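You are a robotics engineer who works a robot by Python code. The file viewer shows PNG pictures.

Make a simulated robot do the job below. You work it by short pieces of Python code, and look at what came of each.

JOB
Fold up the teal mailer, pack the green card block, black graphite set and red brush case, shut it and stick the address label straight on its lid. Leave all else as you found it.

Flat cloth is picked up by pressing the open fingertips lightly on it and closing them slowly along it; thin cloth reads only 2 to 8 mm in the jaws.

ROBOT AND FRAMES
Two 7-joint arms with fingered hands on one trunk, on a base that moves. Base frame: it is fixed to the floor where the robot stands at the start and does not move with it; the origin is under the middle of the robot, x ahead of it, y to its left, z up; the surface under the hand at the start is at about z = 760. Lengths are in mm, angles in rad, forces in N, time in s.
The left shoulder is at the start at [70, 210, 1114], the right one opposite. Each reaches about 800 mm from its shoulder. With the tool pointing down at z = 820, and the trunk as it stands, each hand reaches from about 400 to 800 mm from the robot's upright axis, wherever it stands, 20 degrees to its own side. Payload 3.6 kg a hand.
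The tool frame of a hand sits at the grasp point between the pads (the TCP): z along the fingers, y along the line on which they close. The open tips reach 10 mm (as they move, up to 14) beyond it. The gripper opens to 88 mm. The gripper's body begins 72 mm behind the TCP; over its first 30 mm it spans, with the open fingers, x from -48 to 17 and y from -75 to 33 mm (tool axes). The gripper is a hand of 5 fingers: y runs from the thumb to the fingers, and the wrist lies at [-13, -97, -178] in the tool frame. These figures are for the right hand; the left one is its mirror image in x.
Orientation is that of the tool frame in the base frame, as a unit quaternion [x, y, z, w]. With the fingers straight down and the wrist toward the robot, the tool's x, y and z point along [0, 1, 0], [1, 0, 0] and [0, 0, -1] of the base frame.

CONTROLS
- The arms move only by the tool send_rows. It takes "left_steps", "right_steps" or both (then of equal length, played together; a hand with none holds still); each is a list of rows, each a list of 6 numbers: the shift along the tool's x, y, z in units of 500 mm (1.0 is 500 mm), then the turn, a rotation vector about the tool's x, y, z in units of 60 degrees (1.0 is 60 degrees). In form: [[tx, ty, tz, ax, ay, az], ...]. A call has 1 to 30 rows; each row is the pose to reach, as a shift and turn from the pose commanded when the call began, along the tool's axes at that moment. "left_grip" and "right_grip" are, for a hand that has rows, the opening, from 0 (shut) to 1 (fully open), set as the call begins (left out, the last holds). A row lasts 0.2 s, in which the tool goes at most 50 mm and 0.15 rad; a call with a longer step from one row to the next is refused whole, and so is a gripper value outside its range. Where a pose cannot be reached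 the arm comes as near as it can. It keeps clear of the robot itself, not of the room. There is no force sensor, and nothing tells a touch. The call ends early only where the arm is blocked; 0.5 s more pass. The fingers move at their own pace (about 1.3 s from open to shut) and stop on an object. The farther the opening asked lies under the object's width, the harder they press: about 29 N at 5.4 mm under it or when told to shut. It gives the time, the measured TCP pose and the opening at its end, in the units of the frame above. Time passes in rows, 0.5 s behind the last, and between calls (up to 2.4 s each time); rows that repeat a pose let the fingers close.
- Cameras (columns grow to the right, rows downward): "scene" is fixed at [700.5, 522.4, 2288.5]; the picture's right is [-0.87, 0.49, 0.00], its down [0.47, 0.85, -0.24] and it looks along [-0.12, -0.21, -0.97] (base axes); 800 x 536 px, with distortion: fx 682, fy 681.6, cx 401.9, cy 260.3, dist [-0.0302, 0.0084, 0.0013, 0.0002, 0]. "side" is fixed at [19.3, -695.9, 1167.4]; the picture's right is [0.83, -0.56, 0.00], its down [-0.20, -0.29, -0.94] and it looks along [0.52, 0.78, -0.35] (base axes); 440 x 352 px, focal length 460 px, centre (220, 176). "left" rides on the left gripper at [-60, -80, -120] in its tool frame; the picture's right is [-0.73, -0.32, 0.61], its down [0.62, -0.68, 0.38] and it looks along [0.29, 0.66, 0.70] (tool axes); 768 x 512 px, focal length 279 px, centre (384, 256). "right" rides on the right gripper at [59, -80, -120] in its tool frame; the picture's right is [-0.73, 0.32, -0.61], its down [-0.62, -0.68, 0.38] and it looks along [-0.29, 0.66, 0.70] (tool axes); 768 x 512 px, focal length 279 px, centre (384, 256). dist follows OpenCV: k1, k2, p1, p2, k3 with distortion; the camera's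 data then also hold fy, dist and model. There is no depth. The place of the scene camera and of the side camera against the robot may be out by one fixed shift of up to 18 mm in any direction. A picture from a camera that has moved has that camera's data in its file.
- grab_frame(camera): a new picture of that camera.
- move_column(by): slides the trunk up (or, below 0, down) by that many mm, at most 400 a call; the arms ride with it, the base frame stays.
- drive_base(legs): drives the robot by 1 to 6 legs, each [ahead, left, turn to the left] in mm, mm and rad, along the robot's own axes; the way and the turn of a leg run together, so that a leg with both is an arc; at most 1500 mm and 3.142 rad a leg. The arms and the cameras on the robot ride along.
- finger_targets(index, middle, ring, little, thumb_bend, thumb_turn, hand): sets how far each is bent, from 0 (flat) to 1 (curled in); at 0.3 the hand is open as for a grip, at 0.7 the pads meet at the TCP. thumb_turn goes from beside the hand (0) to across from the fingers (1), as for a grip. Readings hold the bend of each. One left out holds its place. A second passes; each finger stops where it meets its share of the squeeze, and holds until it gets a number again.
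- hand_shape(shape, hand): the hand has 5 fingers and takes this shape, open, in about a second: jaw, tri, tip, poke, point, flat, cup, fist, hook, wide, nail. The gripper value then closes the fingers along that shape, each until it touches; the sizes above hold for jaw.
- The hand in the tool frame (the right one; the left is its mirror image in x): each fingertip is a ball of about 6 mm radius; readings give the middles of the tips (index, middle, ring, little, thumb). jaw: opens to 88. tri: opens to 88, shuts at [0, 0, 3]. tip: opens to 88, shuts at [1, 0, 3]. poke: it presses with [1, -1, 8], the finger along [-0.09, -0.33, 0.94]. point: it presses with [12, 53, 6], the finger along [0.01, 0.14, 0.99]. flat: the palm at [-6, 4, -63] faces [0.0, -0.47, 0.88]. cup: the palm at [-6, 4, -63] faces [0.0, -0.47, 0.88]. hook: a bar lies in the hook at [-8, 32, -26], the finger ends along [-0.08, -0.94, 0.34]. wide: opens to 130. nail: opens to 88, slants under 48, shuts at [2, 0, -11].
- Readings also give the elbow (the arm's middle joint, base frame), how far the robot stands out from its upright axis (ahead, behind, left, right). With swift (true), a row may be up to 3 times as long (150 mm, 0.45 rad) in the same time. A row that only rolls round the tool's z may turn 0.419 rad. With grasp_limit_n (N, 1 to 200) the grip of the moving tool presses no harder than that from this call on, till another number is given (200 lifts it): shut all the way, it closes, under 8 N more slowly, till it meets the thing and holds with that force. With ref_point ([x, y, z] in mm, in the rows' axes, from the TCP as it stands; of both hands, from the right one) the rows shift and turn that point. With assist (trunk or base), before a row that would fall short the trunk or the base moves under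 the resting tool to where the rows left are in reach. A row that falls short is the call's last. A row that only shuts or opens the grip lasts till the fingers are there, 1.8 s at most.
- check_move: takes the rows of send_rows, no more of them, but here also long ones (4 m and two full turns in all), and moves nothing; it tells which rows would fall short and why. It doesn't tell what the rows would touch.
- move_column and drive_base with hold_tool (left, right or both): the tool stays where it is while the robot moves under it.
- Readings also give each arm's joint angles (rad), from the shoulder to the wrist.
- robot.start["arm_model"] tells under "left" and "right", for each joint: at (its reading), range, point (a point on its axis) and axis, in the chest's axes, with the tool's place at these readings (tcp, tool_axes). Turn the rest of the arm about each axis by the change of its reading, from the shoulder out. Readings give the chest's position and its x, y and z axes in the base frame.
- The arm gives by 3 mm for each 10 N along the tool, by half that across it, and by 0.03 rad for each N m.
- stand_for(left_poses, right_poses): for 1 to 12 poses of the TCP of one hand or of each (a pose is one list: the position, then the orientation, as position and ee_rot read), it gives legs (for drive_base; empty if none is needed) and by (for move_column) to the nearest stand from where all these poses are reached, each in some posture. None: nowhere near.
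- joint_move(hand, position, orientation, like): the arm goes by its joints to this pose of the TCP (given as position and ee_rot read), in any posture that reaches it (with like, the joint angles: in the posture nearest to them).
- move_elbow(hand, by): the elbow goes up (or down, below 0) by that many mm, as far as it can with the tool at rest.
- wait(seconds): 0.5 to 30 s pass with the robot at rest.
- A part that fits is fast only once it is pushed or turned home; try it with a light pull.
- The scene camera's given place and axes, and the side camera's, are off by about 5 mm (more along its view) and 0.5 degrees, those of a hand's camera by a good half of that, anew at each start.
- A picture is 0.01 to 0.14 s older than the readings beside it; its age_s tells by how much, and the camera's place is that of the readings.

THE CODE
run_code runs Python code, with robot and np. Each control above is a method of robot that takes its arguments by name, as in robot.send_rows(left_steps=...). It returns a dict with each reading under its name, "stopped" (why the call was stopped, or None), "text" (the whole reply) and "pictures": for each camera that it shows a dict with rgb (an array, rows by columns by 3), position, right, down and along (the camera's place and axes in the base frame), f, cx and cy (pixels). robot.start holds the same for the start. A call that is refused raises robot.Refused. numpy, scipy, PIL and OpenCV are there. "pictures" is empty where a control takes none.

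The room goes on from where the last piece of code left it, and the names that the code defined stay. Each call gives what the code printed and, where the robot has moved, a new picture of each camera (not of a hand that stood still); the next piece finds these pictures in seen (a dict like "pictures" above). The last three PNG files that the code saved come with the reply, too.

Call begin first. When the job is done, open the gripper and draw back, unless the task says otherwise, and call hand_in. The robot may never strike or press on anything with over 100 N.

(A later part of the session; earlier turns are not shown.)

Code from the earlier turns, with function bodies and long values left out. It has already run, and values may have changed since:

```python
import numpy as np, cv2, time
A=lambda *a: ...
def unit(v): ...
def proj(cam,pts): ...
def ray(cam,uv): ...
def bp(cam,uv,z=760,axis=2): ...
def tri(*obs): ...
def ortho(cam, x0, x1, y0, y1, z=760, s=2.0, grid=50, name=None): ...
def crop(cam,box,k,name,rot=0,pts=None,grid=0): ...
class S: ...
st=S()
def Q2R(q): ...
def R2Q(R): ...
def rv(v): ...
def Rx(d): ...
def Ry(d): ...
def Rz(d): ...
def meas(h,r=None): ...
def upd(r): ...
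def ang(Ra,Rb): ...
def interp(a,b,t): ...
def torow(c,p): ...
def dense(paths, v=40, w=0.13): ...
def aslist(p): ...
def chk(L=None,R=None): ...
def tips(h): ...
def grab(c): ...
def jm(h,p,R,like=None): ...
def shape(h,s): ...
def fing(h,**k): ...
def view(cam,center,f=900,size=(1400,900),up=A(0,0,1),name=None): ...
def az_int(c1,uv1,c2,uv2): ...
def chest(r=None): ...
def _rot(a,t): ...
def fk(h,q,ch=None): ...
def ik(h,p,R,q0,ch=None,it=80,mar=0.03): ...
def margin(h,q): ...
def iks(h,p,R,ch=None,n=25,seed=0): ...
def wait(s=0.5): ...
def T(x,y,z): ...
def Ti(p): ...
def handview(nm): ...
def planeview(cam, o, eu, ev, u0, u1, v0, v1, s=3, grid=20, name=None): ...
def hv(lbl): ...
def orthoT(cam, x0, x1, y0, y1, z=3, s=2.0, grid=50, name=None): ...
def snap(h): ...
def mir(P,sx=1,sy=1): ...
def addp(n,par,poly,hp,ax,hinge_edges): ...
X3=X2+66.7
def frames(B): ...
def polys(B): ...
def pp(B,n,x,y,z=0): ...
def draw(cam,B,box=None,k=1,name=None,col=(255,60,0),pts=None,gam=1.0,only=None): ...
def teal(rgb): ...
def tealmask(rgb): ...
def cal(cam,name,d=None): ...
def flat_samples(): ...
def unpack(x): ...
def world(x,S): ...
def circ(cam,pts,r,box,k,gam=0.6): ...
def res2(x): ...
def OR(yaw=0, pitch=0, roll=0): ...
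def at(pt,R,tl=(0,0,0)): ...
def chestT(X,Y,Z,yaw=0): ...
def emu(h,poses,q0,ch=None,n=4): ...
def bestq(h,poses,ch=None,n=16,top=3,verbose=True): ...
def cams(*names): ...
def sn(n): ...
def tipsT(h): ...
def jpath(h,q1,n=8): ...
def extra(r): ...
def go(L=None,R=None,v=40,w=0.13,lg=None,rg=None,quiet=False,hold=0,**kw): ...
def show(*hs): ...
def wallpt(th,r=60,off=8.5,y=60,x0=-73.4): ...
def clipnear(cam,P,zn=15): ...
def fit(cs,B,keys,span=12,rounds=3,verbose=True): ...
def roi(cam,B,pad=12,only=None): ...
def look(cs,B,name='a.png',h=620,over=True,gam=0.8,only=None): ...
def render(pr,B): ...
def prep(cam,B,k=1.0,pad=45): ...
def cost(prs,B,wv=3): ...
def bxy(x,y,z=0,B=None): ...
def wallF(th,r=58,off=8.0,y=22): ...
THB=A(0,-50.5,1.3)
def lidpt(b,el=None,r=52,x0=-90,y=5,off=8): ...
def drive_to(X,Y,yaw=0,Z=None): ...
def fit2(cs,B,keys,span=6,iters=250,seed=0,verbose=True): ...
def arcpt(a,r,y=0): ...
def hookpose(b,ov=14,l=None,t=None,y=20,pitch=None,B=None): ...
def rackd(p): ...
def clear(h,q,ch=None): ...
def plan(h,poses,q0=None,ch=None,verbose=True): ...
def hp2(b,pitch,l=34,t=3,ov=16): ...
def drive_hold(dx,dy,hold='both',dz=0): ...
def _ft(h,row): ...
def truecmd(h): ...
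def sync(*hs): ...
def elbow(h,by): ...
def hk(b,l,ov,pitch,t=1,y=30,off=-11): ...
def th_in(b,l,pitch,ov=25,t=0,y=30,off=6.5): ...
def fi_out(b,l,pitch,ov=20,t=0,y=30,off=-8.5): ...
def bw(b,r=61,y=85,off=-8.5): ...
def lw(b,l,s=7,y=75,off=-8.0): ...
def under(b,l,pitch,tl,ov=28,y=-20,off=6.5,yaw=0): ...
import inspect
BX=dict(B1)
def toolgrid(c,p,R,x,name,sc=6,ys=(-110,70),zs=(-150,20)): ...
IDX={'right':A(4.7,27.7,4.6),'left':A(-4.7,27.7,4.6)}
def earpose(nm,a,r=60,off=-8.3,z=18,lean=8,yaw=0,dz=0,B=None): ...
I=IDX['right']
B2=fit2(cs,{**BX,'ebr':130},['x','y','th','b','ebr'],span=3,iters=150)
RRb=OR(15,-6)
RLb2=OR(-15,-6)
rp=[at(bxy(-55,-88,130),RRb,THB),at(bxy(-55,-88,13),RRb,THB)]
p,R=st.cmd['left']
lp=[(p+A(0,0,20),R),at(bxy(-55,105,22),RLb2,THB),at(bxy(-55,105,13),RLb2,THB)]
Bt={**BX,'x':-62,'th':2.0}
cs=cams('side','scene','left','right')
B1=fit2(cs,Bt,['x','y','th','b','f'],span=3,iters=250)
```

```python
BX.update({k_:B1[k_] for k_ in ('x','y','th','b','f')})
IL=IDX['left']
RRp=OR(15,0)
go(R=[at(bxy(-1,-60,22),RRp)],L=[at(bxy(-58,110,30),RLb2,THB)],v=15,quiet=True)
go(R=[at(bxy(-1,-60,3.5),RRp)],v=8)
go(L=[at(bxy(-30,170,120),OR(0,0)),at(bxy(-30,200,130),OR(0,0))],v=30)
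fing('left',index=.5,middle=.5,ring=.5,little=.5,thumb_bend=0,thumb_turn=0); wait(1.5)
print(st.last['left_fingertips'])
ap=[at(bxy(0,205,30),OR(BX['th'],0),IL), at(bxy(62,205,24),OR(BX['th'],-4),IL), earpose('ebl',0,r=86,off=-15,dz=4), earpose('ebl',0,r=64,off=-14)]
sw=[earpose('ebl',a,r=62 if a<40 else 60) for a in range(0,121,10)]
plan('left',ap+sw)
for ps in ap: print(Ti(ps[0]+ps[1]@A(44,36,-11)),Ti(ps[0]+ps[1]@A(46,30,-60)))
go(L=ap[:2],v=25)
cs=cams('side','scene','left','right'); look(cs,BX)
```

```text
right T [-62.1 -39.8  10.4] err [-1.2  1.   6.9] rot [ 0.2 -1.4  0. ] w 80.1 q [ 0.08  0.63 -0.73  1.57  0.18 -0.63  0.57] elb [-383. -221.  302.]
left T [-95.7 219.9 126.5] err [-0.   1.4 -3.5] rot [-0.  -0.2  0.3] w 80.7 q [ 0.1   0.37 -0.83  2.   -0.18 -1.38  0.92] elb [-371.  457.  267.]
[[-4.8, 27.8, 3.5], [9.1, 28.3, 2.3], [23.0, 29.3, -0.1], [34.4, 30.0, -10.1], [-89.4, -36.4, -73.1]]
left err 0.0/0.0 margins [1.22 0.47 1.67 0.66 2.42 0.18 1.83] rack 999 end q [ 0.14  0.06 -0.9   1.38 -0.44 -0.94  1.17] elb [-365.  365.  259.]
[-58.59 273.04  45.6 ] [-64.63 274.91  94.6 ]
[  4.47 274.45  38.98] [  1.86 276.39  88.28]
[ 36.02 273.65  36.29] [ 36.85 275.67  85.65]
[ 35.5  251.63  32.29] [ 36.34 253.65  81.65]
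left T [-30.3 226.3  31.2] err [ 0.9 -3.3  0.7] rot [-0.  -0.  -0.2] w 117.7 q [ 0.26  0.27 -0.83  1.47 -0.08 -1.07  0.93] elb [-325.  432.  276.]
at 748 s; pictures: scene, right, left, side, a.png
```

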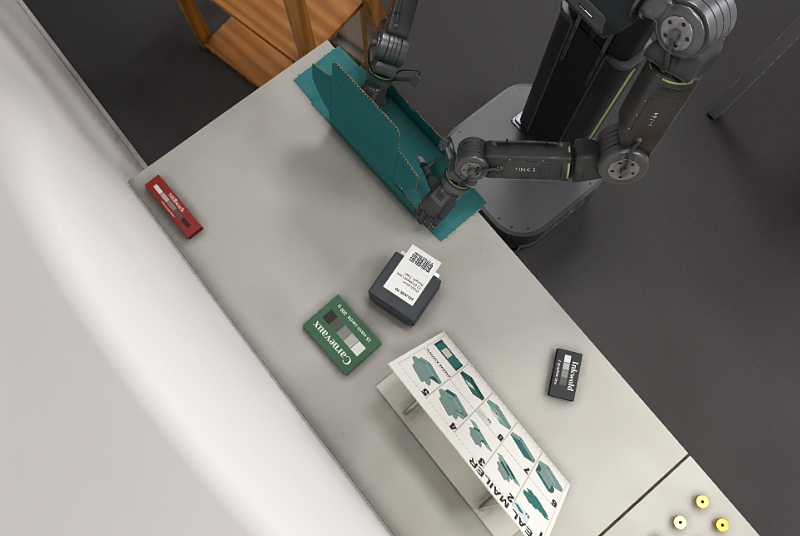

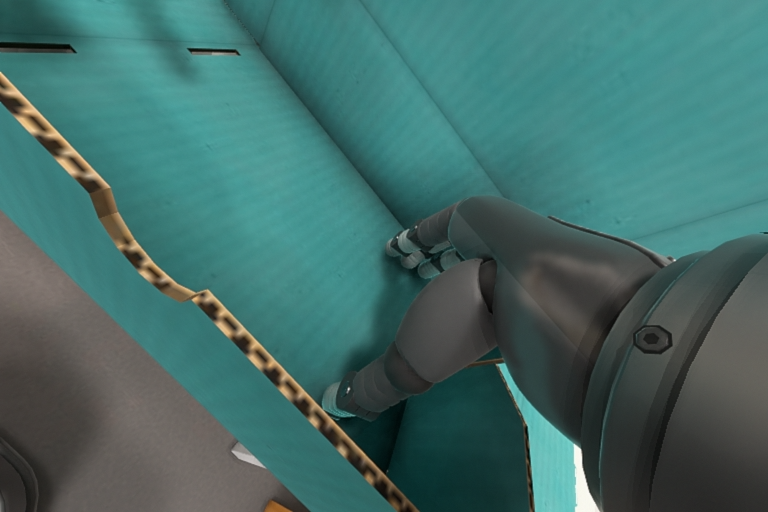

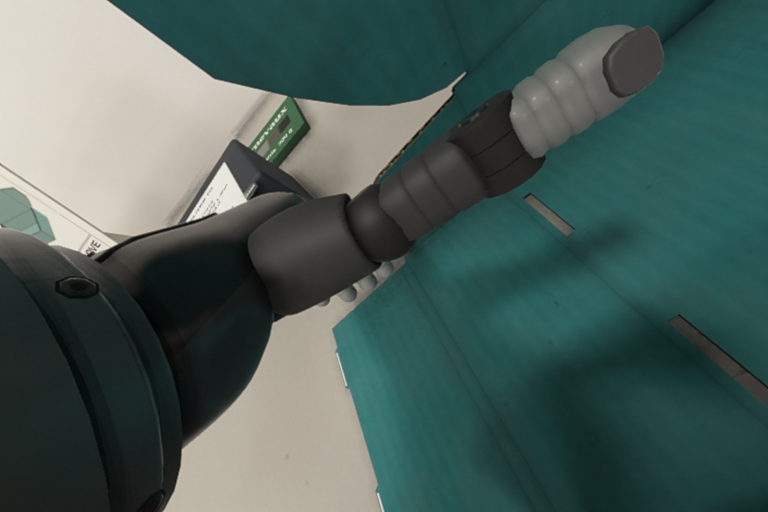

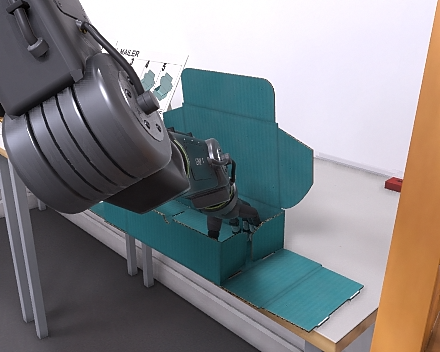

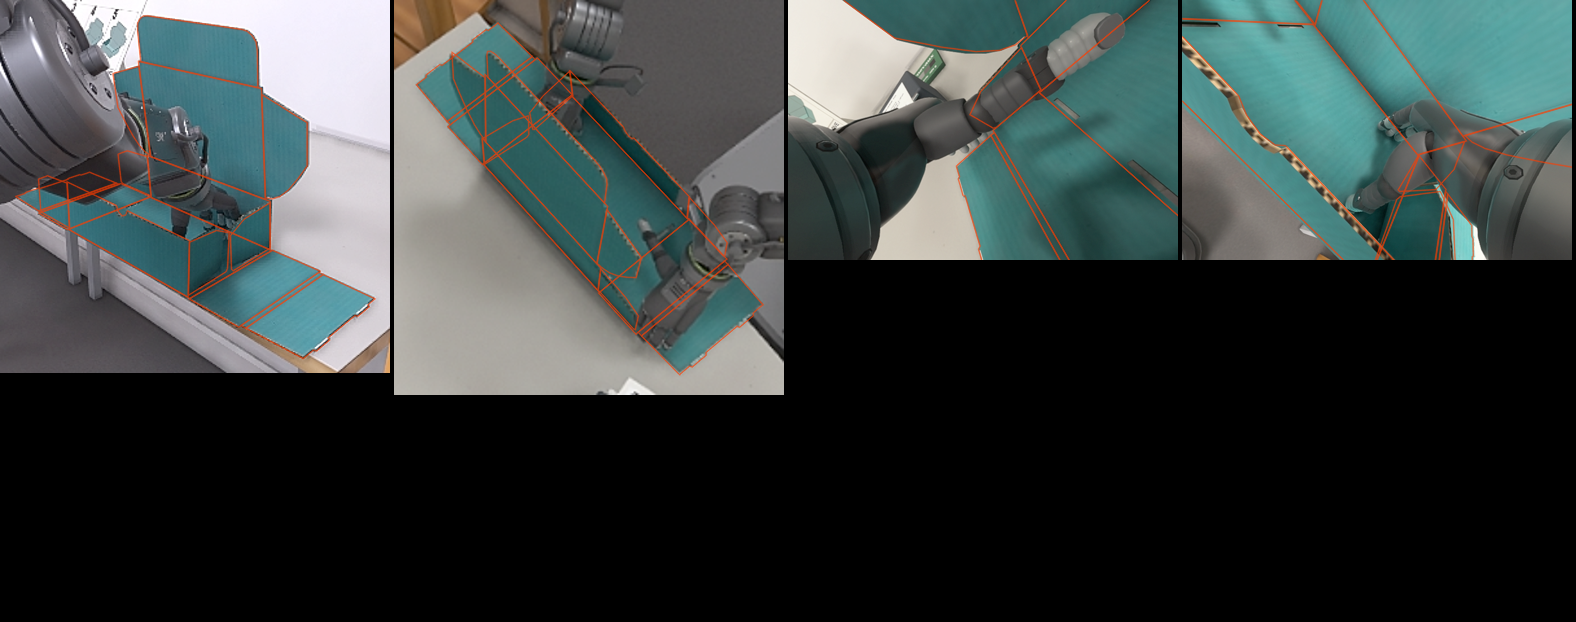

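```python
go(L=ap[2:],v=15,quiet=True)
go(L=sw[:8],v=14)
cs=cams('side','scene','left','right'); B1=fit2(cs,{**BX,'ebl':68},['x','y','th','b','ebl'],span=3,iters=200); look(cs,B1)
```

```text
left T [-66.9 170.5  24.5] err [1.2 0.2 1.2] rot [0.2 0.  0.1] w 119.8 q [ 0.15  0.2  -0.85  1.51 -0.18 -1.    1.04] elb [-356.  408.  262.]
{'x': -61.4, 'y': 19.8, 'th': 1.5, 'b': 94.5, 'ebl': 65.6} 7020
at 755 s; pictures: scene, right, left, side, a.png
```

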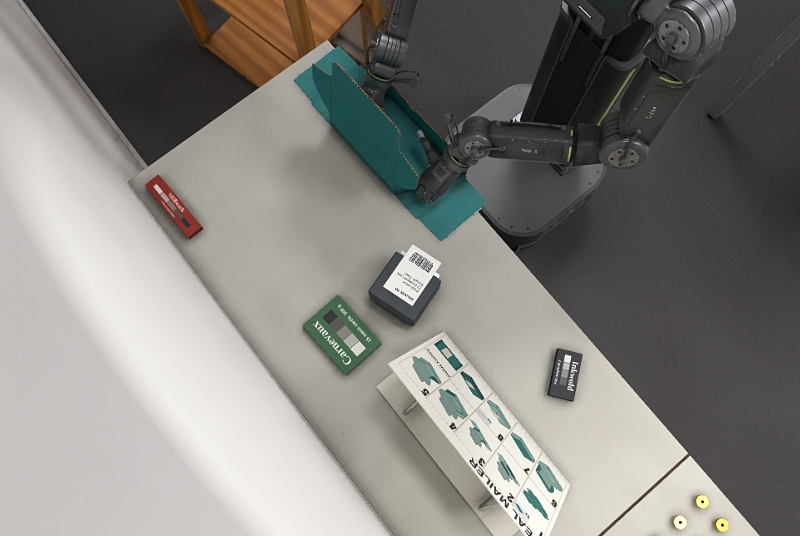

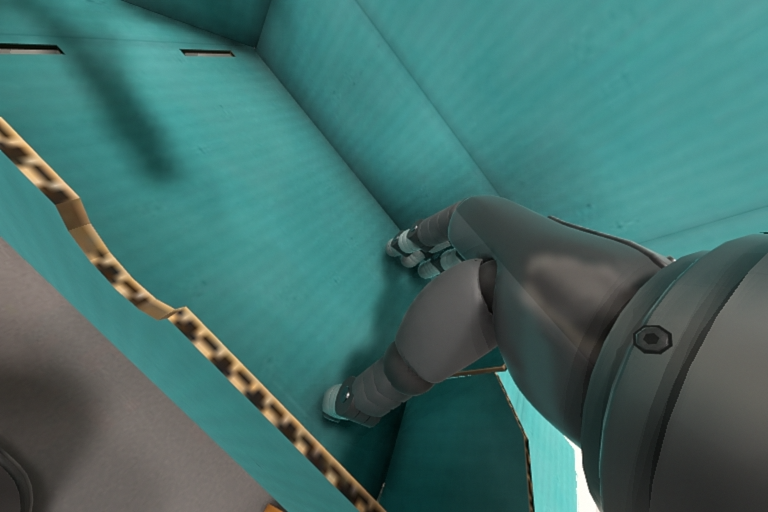

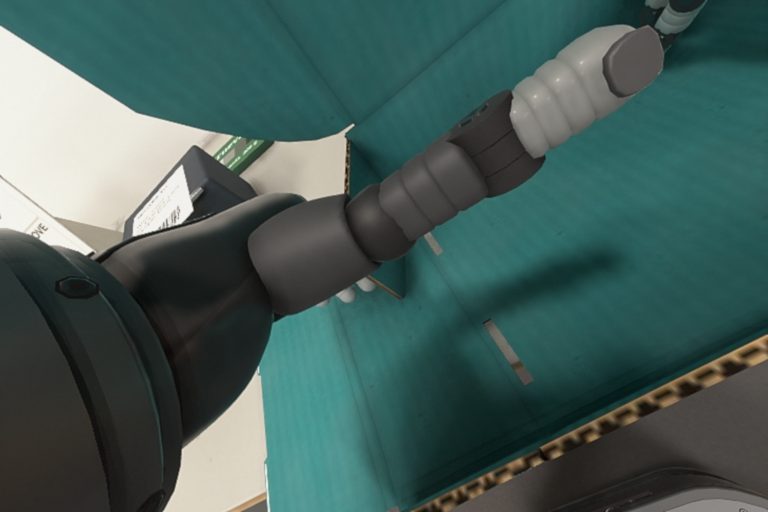

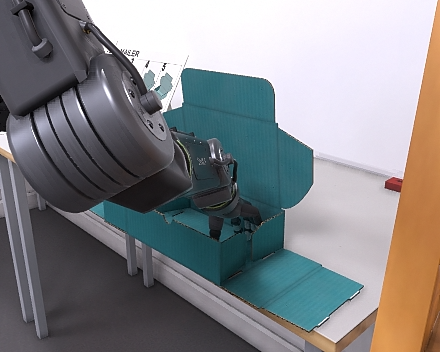

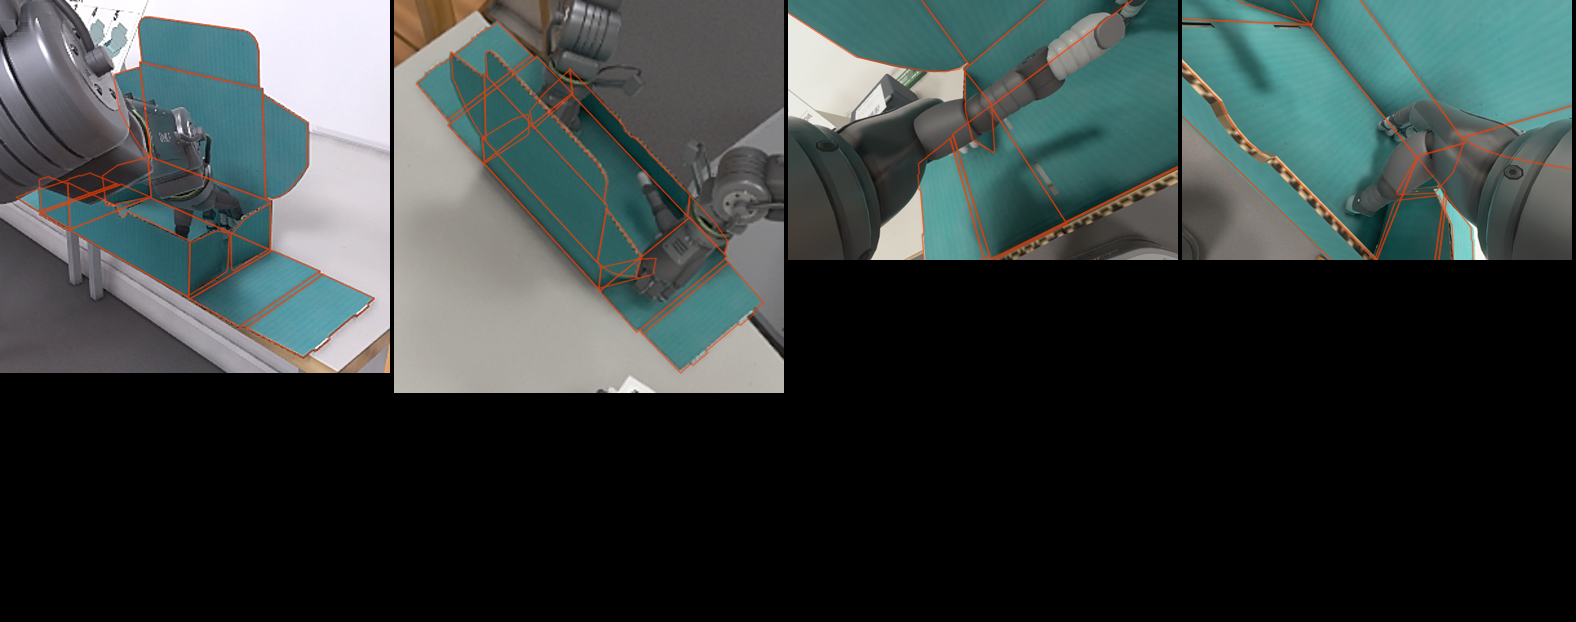

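```python
show('right'); print(Ti(st.last['chest position']))
for k_ in ('x','y','th'): BX[k_]=B1[k_]
go(L=[earpose('ebl',a) for a in (80,90,100,110,120,126,131)],v=14)
cs=cams('side','scene','left','right'); B2=fit2(cs,{**BX,'ebl':130},['x','y','th','b','ebl'],span=3,iters=150); look(cs,B2,'b.png')
go(L=[earpose('ebl',a) for a in (120,105,90,75)]+[earpose('ebl',65,off=-15)],v=18)
cs=cams('side','scene','left','right'); B1=fit2(cs,{**BX,'ebl':88},['x','y','th','b','f','ebl'],span=3,iters=300); look(cs,B1); show('right')
```

```text
right T [-56.6 -39.7   9.7] err [4.3 1.1 6.2] rot [ 0.2 -1.4 -0. ] w 78.5 q [ 0.09  0.63 -0.73  1.57  0.18 -0.63  0.57] elb [-384. -216.  303.]
[-493.13  159.77  560.8 ]
left T [-65.5 112.2  18.9] err [-0.6  3.  -0.6] rot [-0.   0.1 -0. ] w 115.5 q [ 0.14  0.03 -0.9   1.35 -0.5  -0.94  1.19] elb [-363.  354.  259.]
{'x': -61.1, 'y': 20.0, 'th': 1.3, 'b': 90.7, 'ebl': 133.5} 8425
left T [-63.9 181.5  22.8] err [-0.5 -0.2 -0.8] rot [0.2 0.  0.1] w 118.9 q [ 0.16  0.22 -0.84  1.51 -0.15 -1.    1.02] elb [-355.  413.  261.]
{'x': -61.4, 'y': 18.9, 'th': 1.7, 'b': 90.7, 'f': 90.7, 'ebl': 85.1} 7534
right T [-56.9 -41.2  10. ] err [ 4.  -0.4  6.5] rot [ 0.3 -1.4  0.2] w 76.5 q [ 0.09  0.63 -0.73  1.57  0.19 -0.63  0.56] elb [-384. -218.  305.]
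at 763 s; pictures: scene, left, side, b.png, a.png
```

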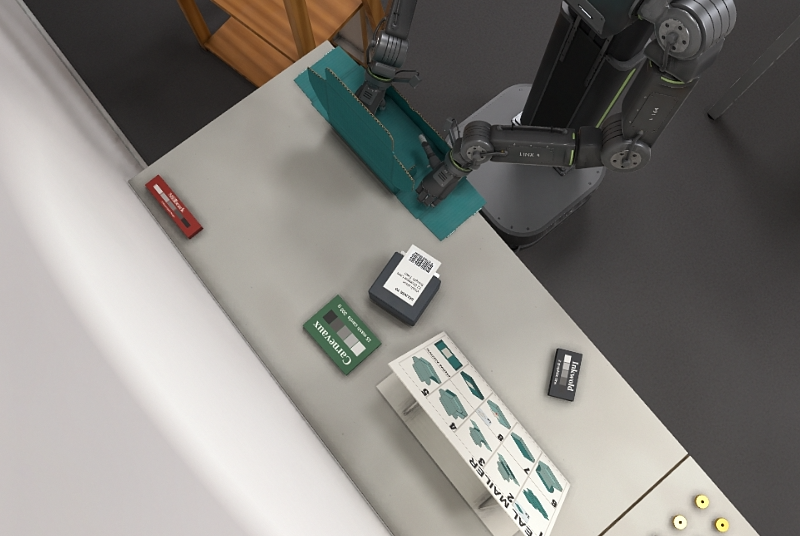

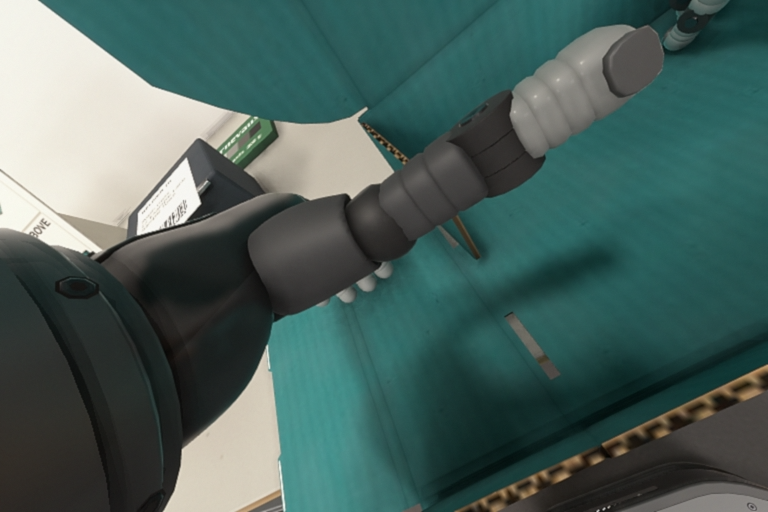

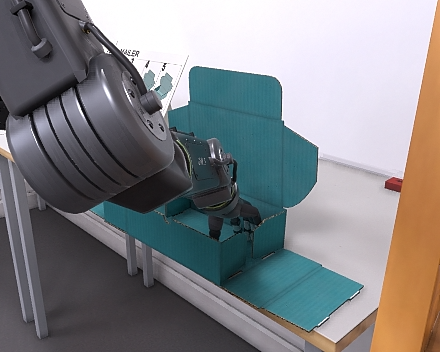

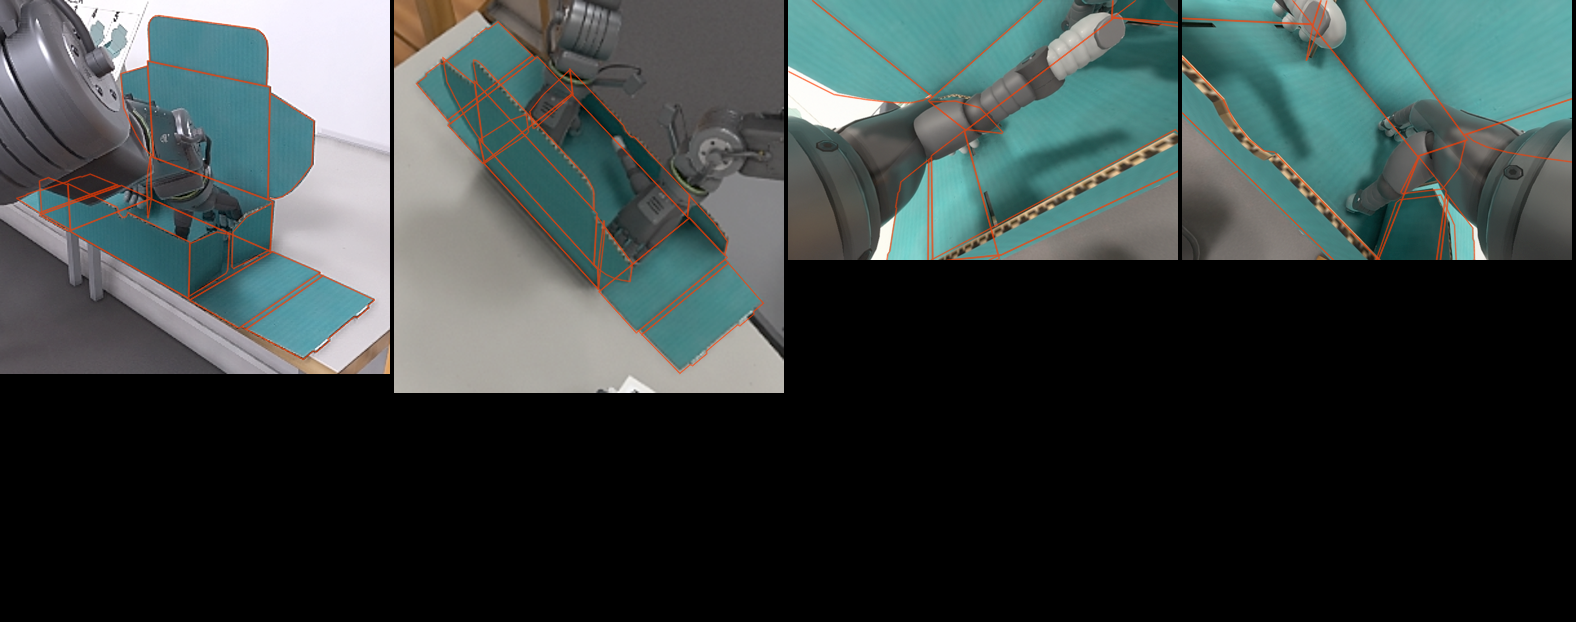

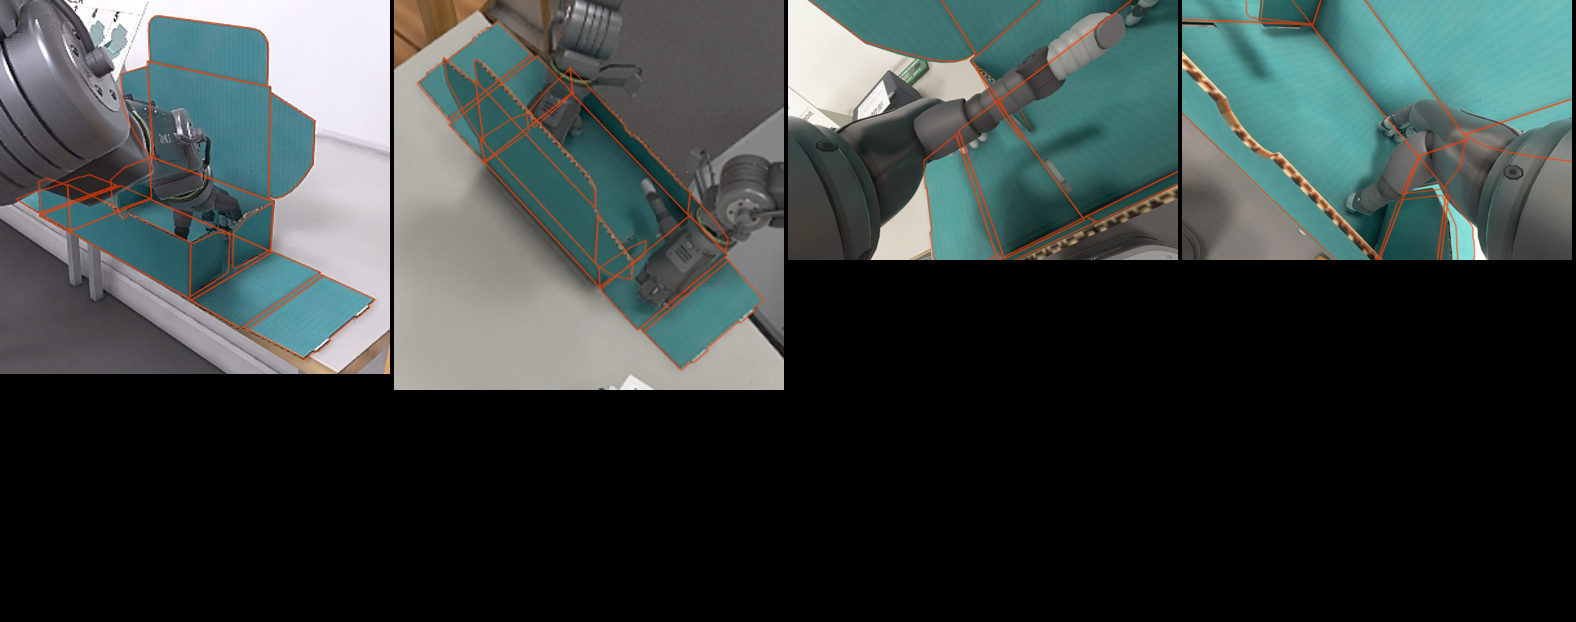

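```python
def inbox(p,B=None):
    B=B or BX; q=Ti(p); return Rz(-B['th'])@(q-A(B['x'],B['y'],0))
cL=cs[2]
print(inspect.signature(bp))
print(inbox(bp(cL,(478,257),760+6)))
BX.update({'b':90.7,'f':90.7,'ebl':94})
B2=fit2(cs[2:],BX,['ebl'],span=3,iters=100); look(cs,B2,only=None)
```

```text
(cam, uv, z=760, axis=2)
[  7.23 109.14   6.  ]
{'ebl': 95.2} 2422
at 763 s; pictures: a.png
```

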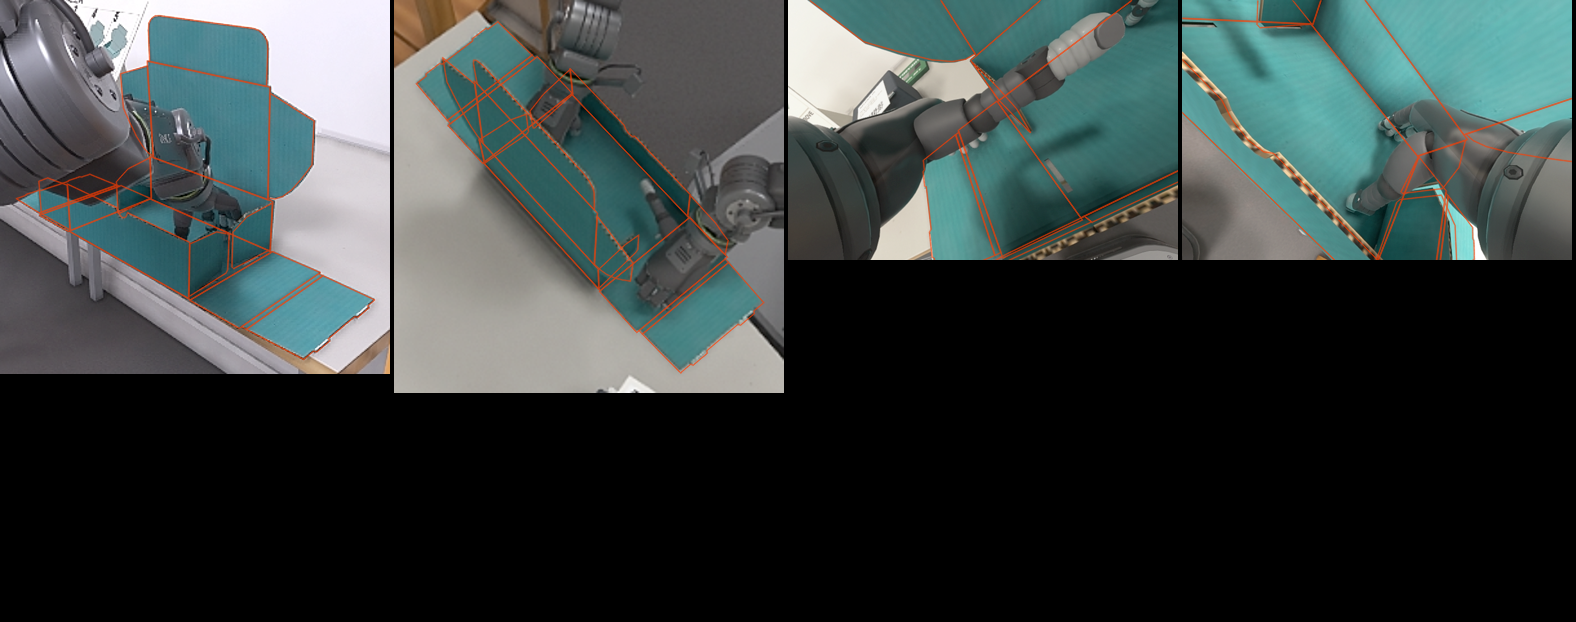

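```python
BX['ebl']=95.2
ap=[at(bxy(0,207,30),OR(BX['th'],0),IL), at(bxy(-70,207,30),OR(BX['th'],4),IL), earpose('efl',0,r=88,off=-18,dz=6), earpose('efl',0,r=62,off=-16)]
sw=[earpose('efl',a) for a in range(0,121,10)]
plan('left',ap+sw)
go(L=ap,v=25,quiet=True)
go(L=sw[:8],v=14)
cs=cams('side','scene','left','right'); B1=fit2(cs,{**BX,'efl':68},['x','y','th','f','efl'],span=3,iters=200); look(cs,B1); show('right')
```

```text
left err 0.0/0.0 margins [0.93 0.5  1.62 0.68 2.13 0.32 1.71] rack 999 end q [ 0.1   0.1  -0.92  1.51 -0.3  -1.09  1.1 ] elb [-378.  376.  257.]
left T [-116.8  171.3   20.1] err [ 0.3  1.9 -0.5] rot [ 0.1 -0.3 -0.1] w 118.9 q [ 0.01  0.26 -0.9   1.63 -0.42 -0.97  1.19] elb [-401.  424.  260.]
{'x': -61.6, 'y': 19.5, 'th': 1.5, 'f': 93.7, 'efl': 66.6} 7070
right T [-57.4 -41.6  10.1] err [ 3.5 -0.8  6.6] rot [ 0.2 -1.4  0. ] w 77.1 q [ 0.09  0.63 -0.73  1.57  0.19 -0.63  0.57] elb [-383. -217.  305.]
at 770 s; pictures: scene, left, side, a.png
```

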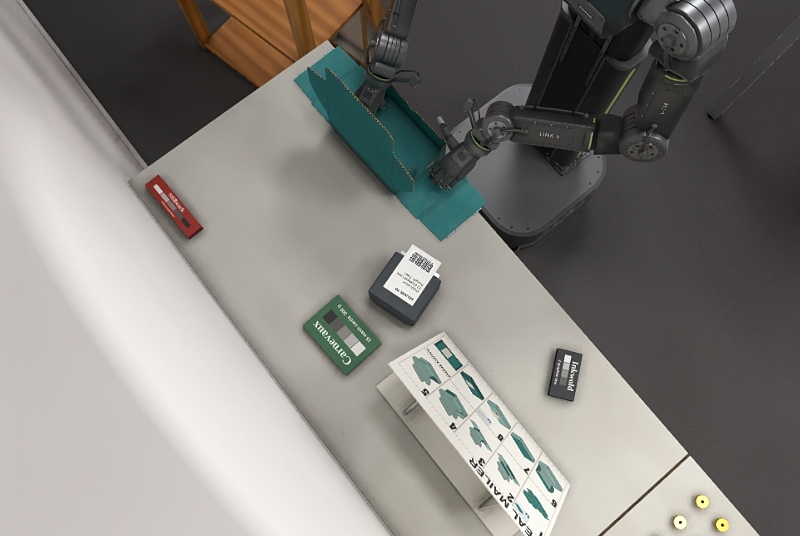

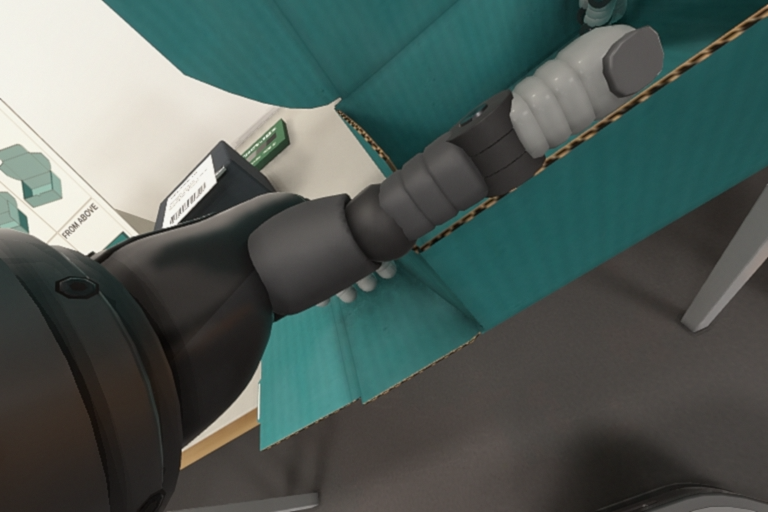

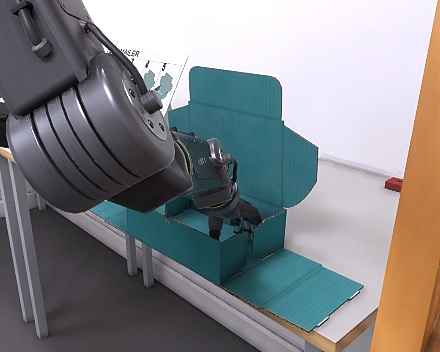

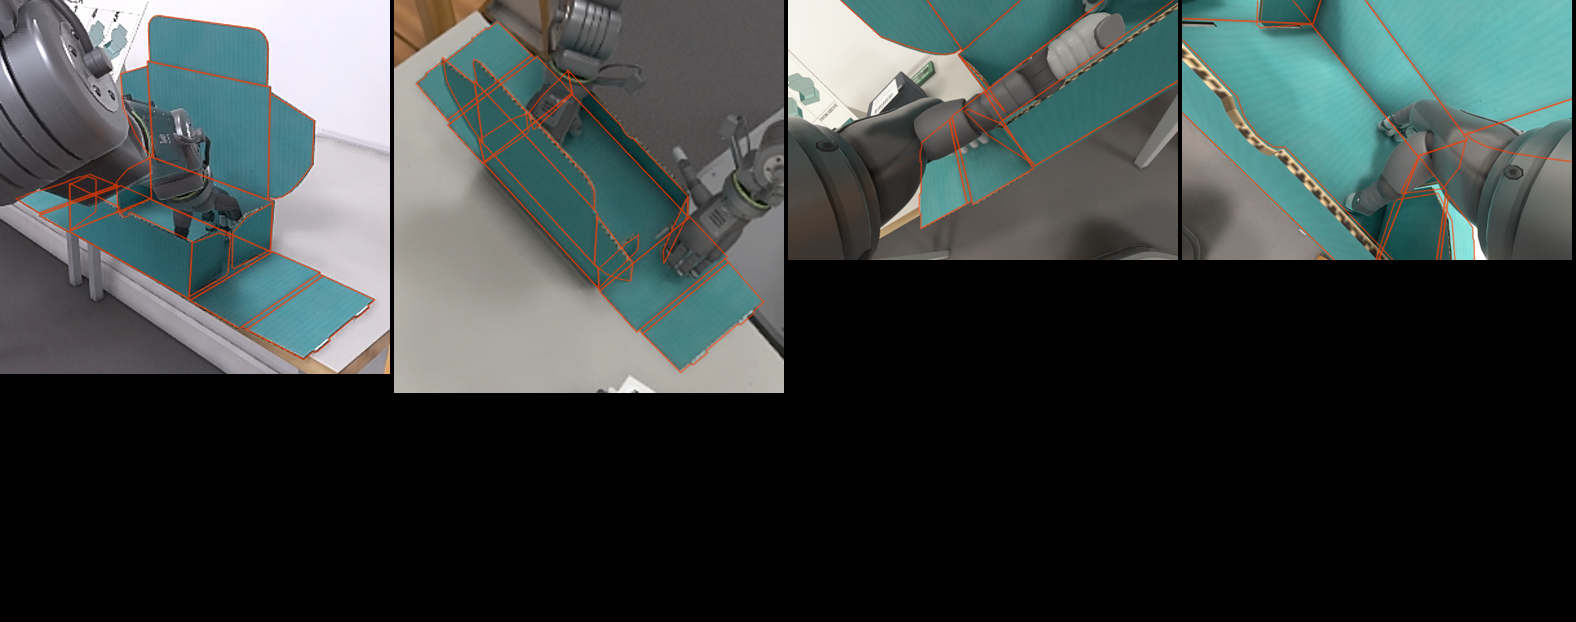

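```python
go(L=[earpose('efl',a,yaw=y_) for a,y_ in ((80,-5),(90,-10),(100,-15),(110,-16),(120,-16),(126,-16),(131,-16))],v=14)
pR,RR_=meas('right'); print('thumb-cam',np.linalg.norm(tips('left')[4]-(pR+RR_@A(59,-80,-120))))
cs=cams('side','scene','left','right'); look(cs,{**BX,'efl':132},'b.png')
go(L=[earpose('efl',a,yaw=-10) for a in (120,105,90,75)]+[earpose('efl',65,off=-15),earpose('efl',65,off=-15,dz=90)],v=18)
cs=cams('side','scene','left','right'); B1=fit2(cs,{**BX,'efl':92},['x','y','th','b','f','ebl','efl'],span=2,iters=300); look(cs,B1); show('right')
```

```text
left T [-115.8  116.9   21.9] err [-0.3  1.3 -1.7] rot [-0.  0. -0.] w 121.1 q [ 0.18  0.21 -1.02  1.54 -0.1  -0.97  0.91] elb [-351.  409.  264.]
thumb-cam 59.561647929522
left T [-123.5  180.3  110. ] err [-0.6  0.4 -0.3] rot [-0.  -0.1 -0.3] w 118.4 q [-0.01  0.33 -0.88  1.99 -0.33 -1.23  1.06] elb [-409.  448.  264.]
{'x': -61.2, 'y': 18.8, 'th': 1.4, 'b': 91.4, 'f': 89.2, 'ebl': 91.2, 'efl': 93.3} 6307
right T [-57.2 -41.3   9.9] err [ 3.7 -0.5  6.4] rot [ 0.2 -1.6  0. ] w 77.1 q [ 0.09  0.63 -0.73  1.57  0.19 -0.63  0.57] elb [-383. -216.  304.]
at 778 s; pictures: scene, left, side, b.png, a.png
```

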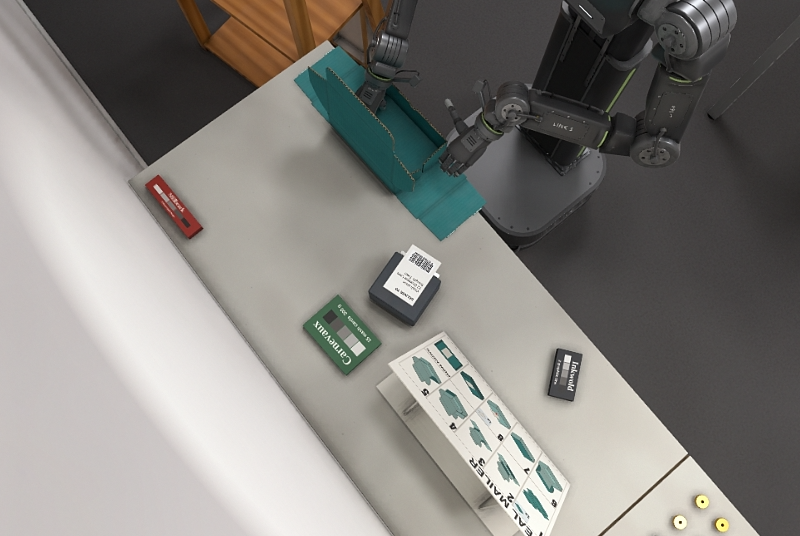

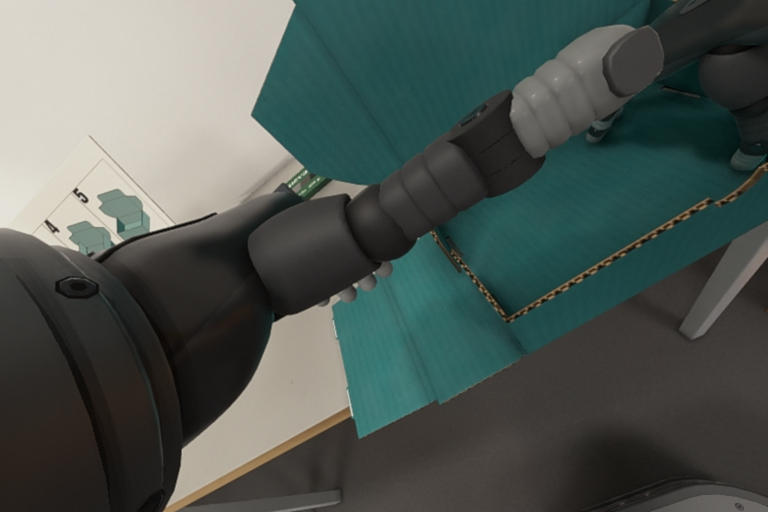

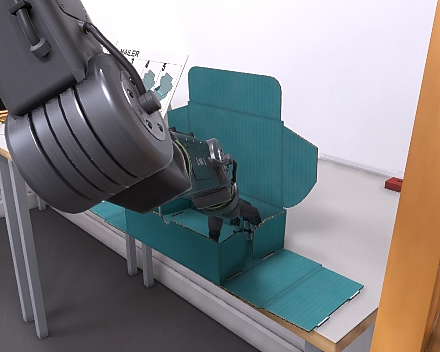

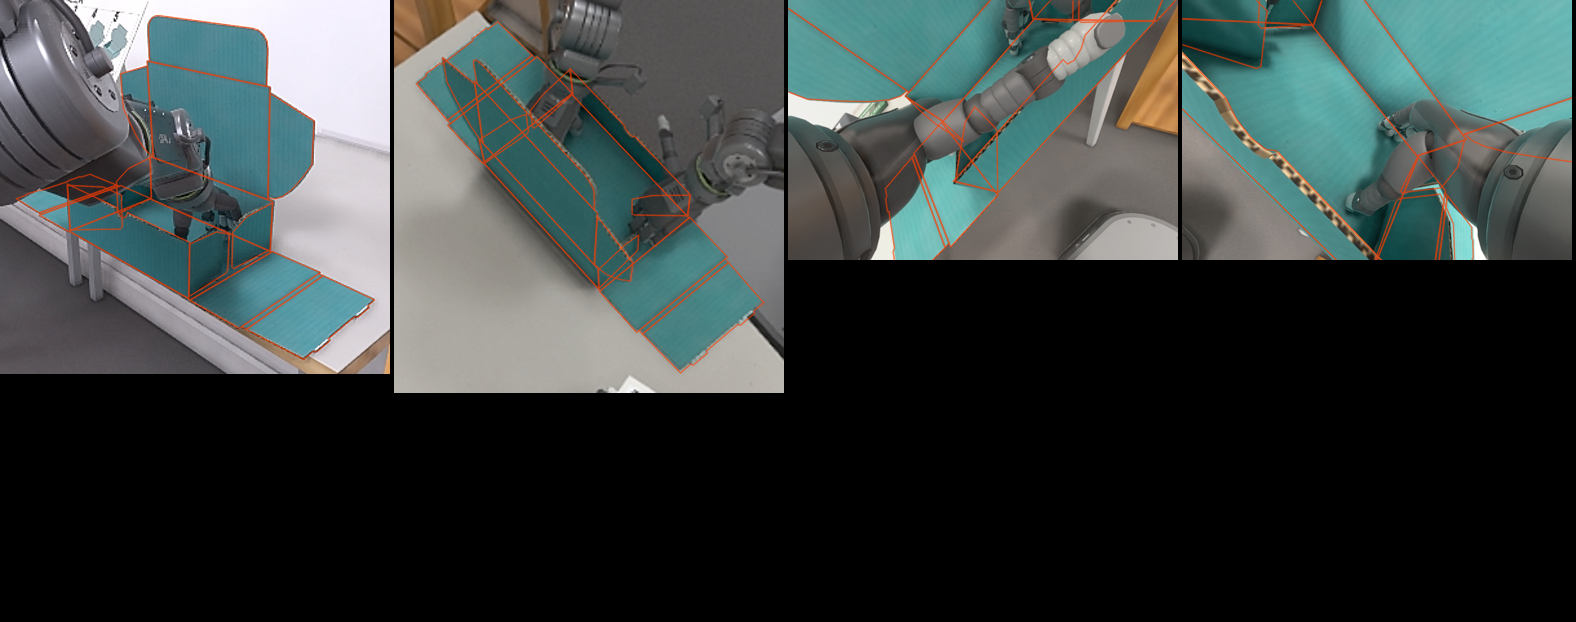

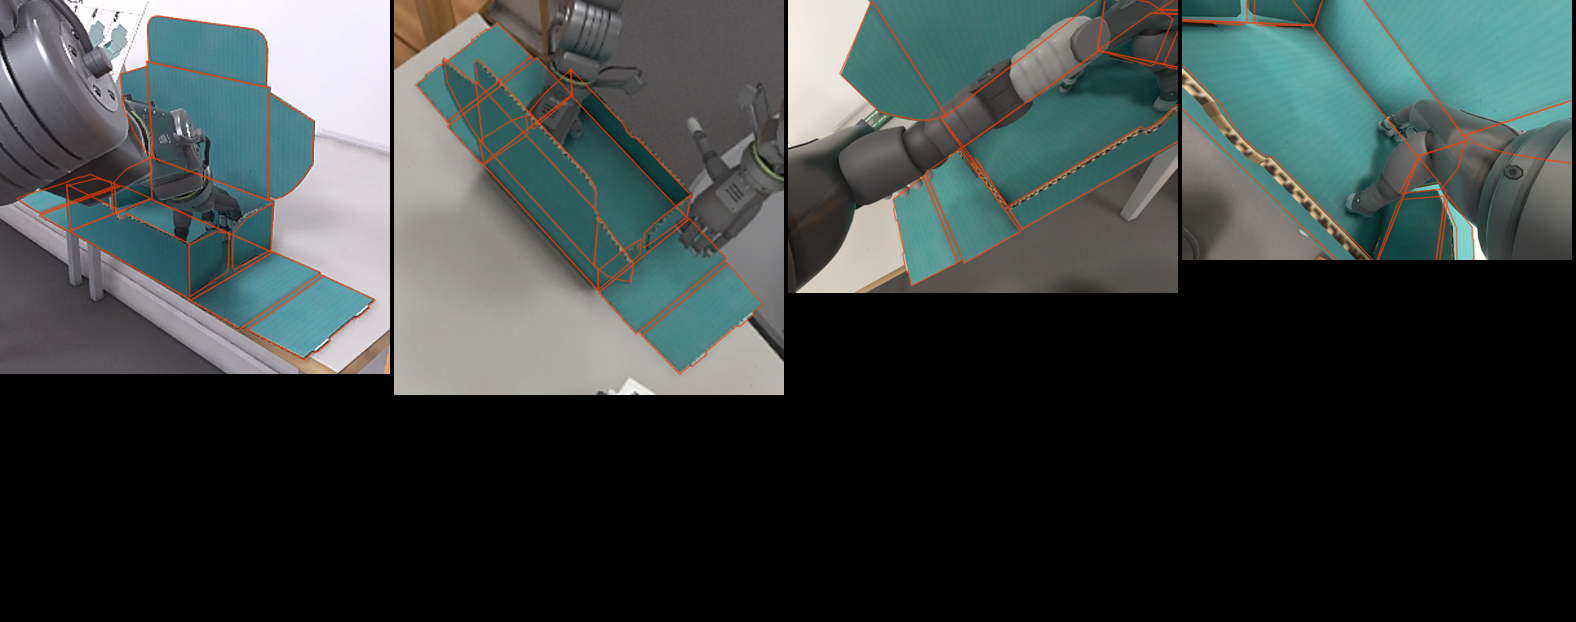

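```python
BX.update({'x':-61.3,'y':19.2,'th':1.4,'b':91.4,'f':89.5,'efl':93.3,'ebl':94})
def lidpush(b,l,pitch,y=60,off=6.0,ov=30): return at(Ti(pp({**BX,'b':b,'l':l,'t':-2},'t',X3-ov,y,off)),OR(BX['th'],pitch),IL)
pth=[at(bxy(-20,140,190),OR(0,30),IL), lidpush(91,2,50,off=35), lidpush(91,2,50), lidpush(86,1,52), lidpush(80,-1,55), lidpush(74,-2,58)]
for ps in pth: print(Ti(ps[0]))
plan('left',pth); print(chk(L=pth))
```

```text
[-111.    163.37  180.13]
[-51.54  84.16 244.6 ]
[-22.55  84.87 245.11]
[  4.17  85.52 244.7 ]
[ 38.92  86.37 240.17]
[ 69.84  87.12 232.25]
left err 0.0/0.0 margins [1.1  0.37 1.46 0.47 1.48 0.19 1.33] rack 999 end q [ 0.38 -0.03 -1.03  1.3  -1.39 -1.02  1.67] elb [-298.  333.  283.]
every row is in reach
left fingertips at the last pose, as now bent (base frame): [[552.0, 8.0, 1014.0], [549.0, 21.0, 1014.0], [544.0, 35.0, 1016.0], [534.0, 46.0, 1022.0], [468.0, -95.0, 998.0]]
at 780 s; pictures: scene, side
```

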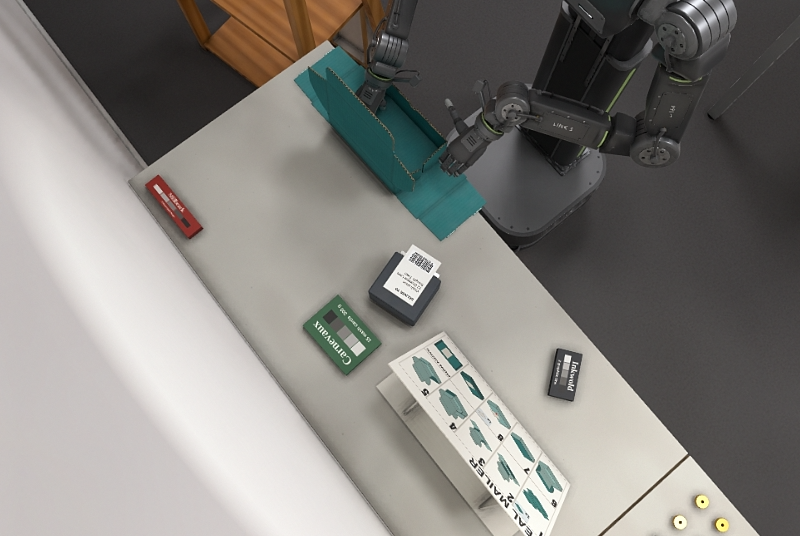

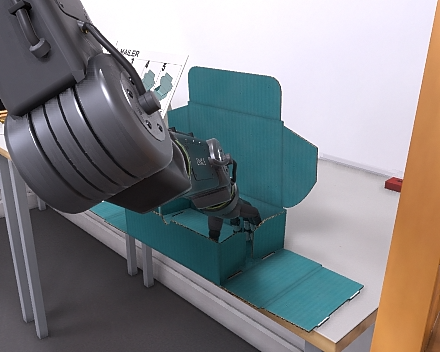

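```python
pth=[at(bxy(-20,140,190),OR(0,25),IL), lidpush(91,2,38,75,off=35), lidpush(91,2,38,75), lidpush(86,1,40,75), lidpush(80,-1,43,75), lidpush(74,-2,46,75)]
plan('left',pth)
go(L=pth[:2],v=35,quiet=True); go(L=pth[2:],v=18,quiet=True)
go(L=pth[::-1][1:5],v=25)
cs=cams('side','scene','left','right'); B1=fit2(cs,{**BX,'b':87,'l':1},['x','y','th','b','l','t'],span=2,iters=300); look(cs,B1); show('right')
```

```text
left err 0.1/0.0 margins [1.13 0.41 1.5  0.44 1.82 0.13 1.66] rack 999 end q [ 0.36  0.01 -0.96  1.5  -1.04 -1.03  1.34] elb [-301.  347.  280.]
left T [-54.9  99.4 248.4] err [ 0.3  0.3 -1. ] rot [-0.1 -0.2 -0.1] w 118.3 q [ 0.07  0.02 -1.01  1.91 -1.05 -1.2   1.07] elb [-386.  352.  257.]
{'x': -61.7, 'y': 19.3, 'th': 1.5, 'b': 83.8, 'l': 6.3, 't': -1.5} 6771
right T [-57.3 -41.    9.8] err [ 3.6 -0.2  6.3] rot [ 0.2 -1.4 -0. ] w 77.2 q [ 0.09  0.63 -0.73  1.57  0.18 -0.63  0.57] elb [-383. -216.  305.]
at 789 s; pictures: scene, left, side, a.png
```

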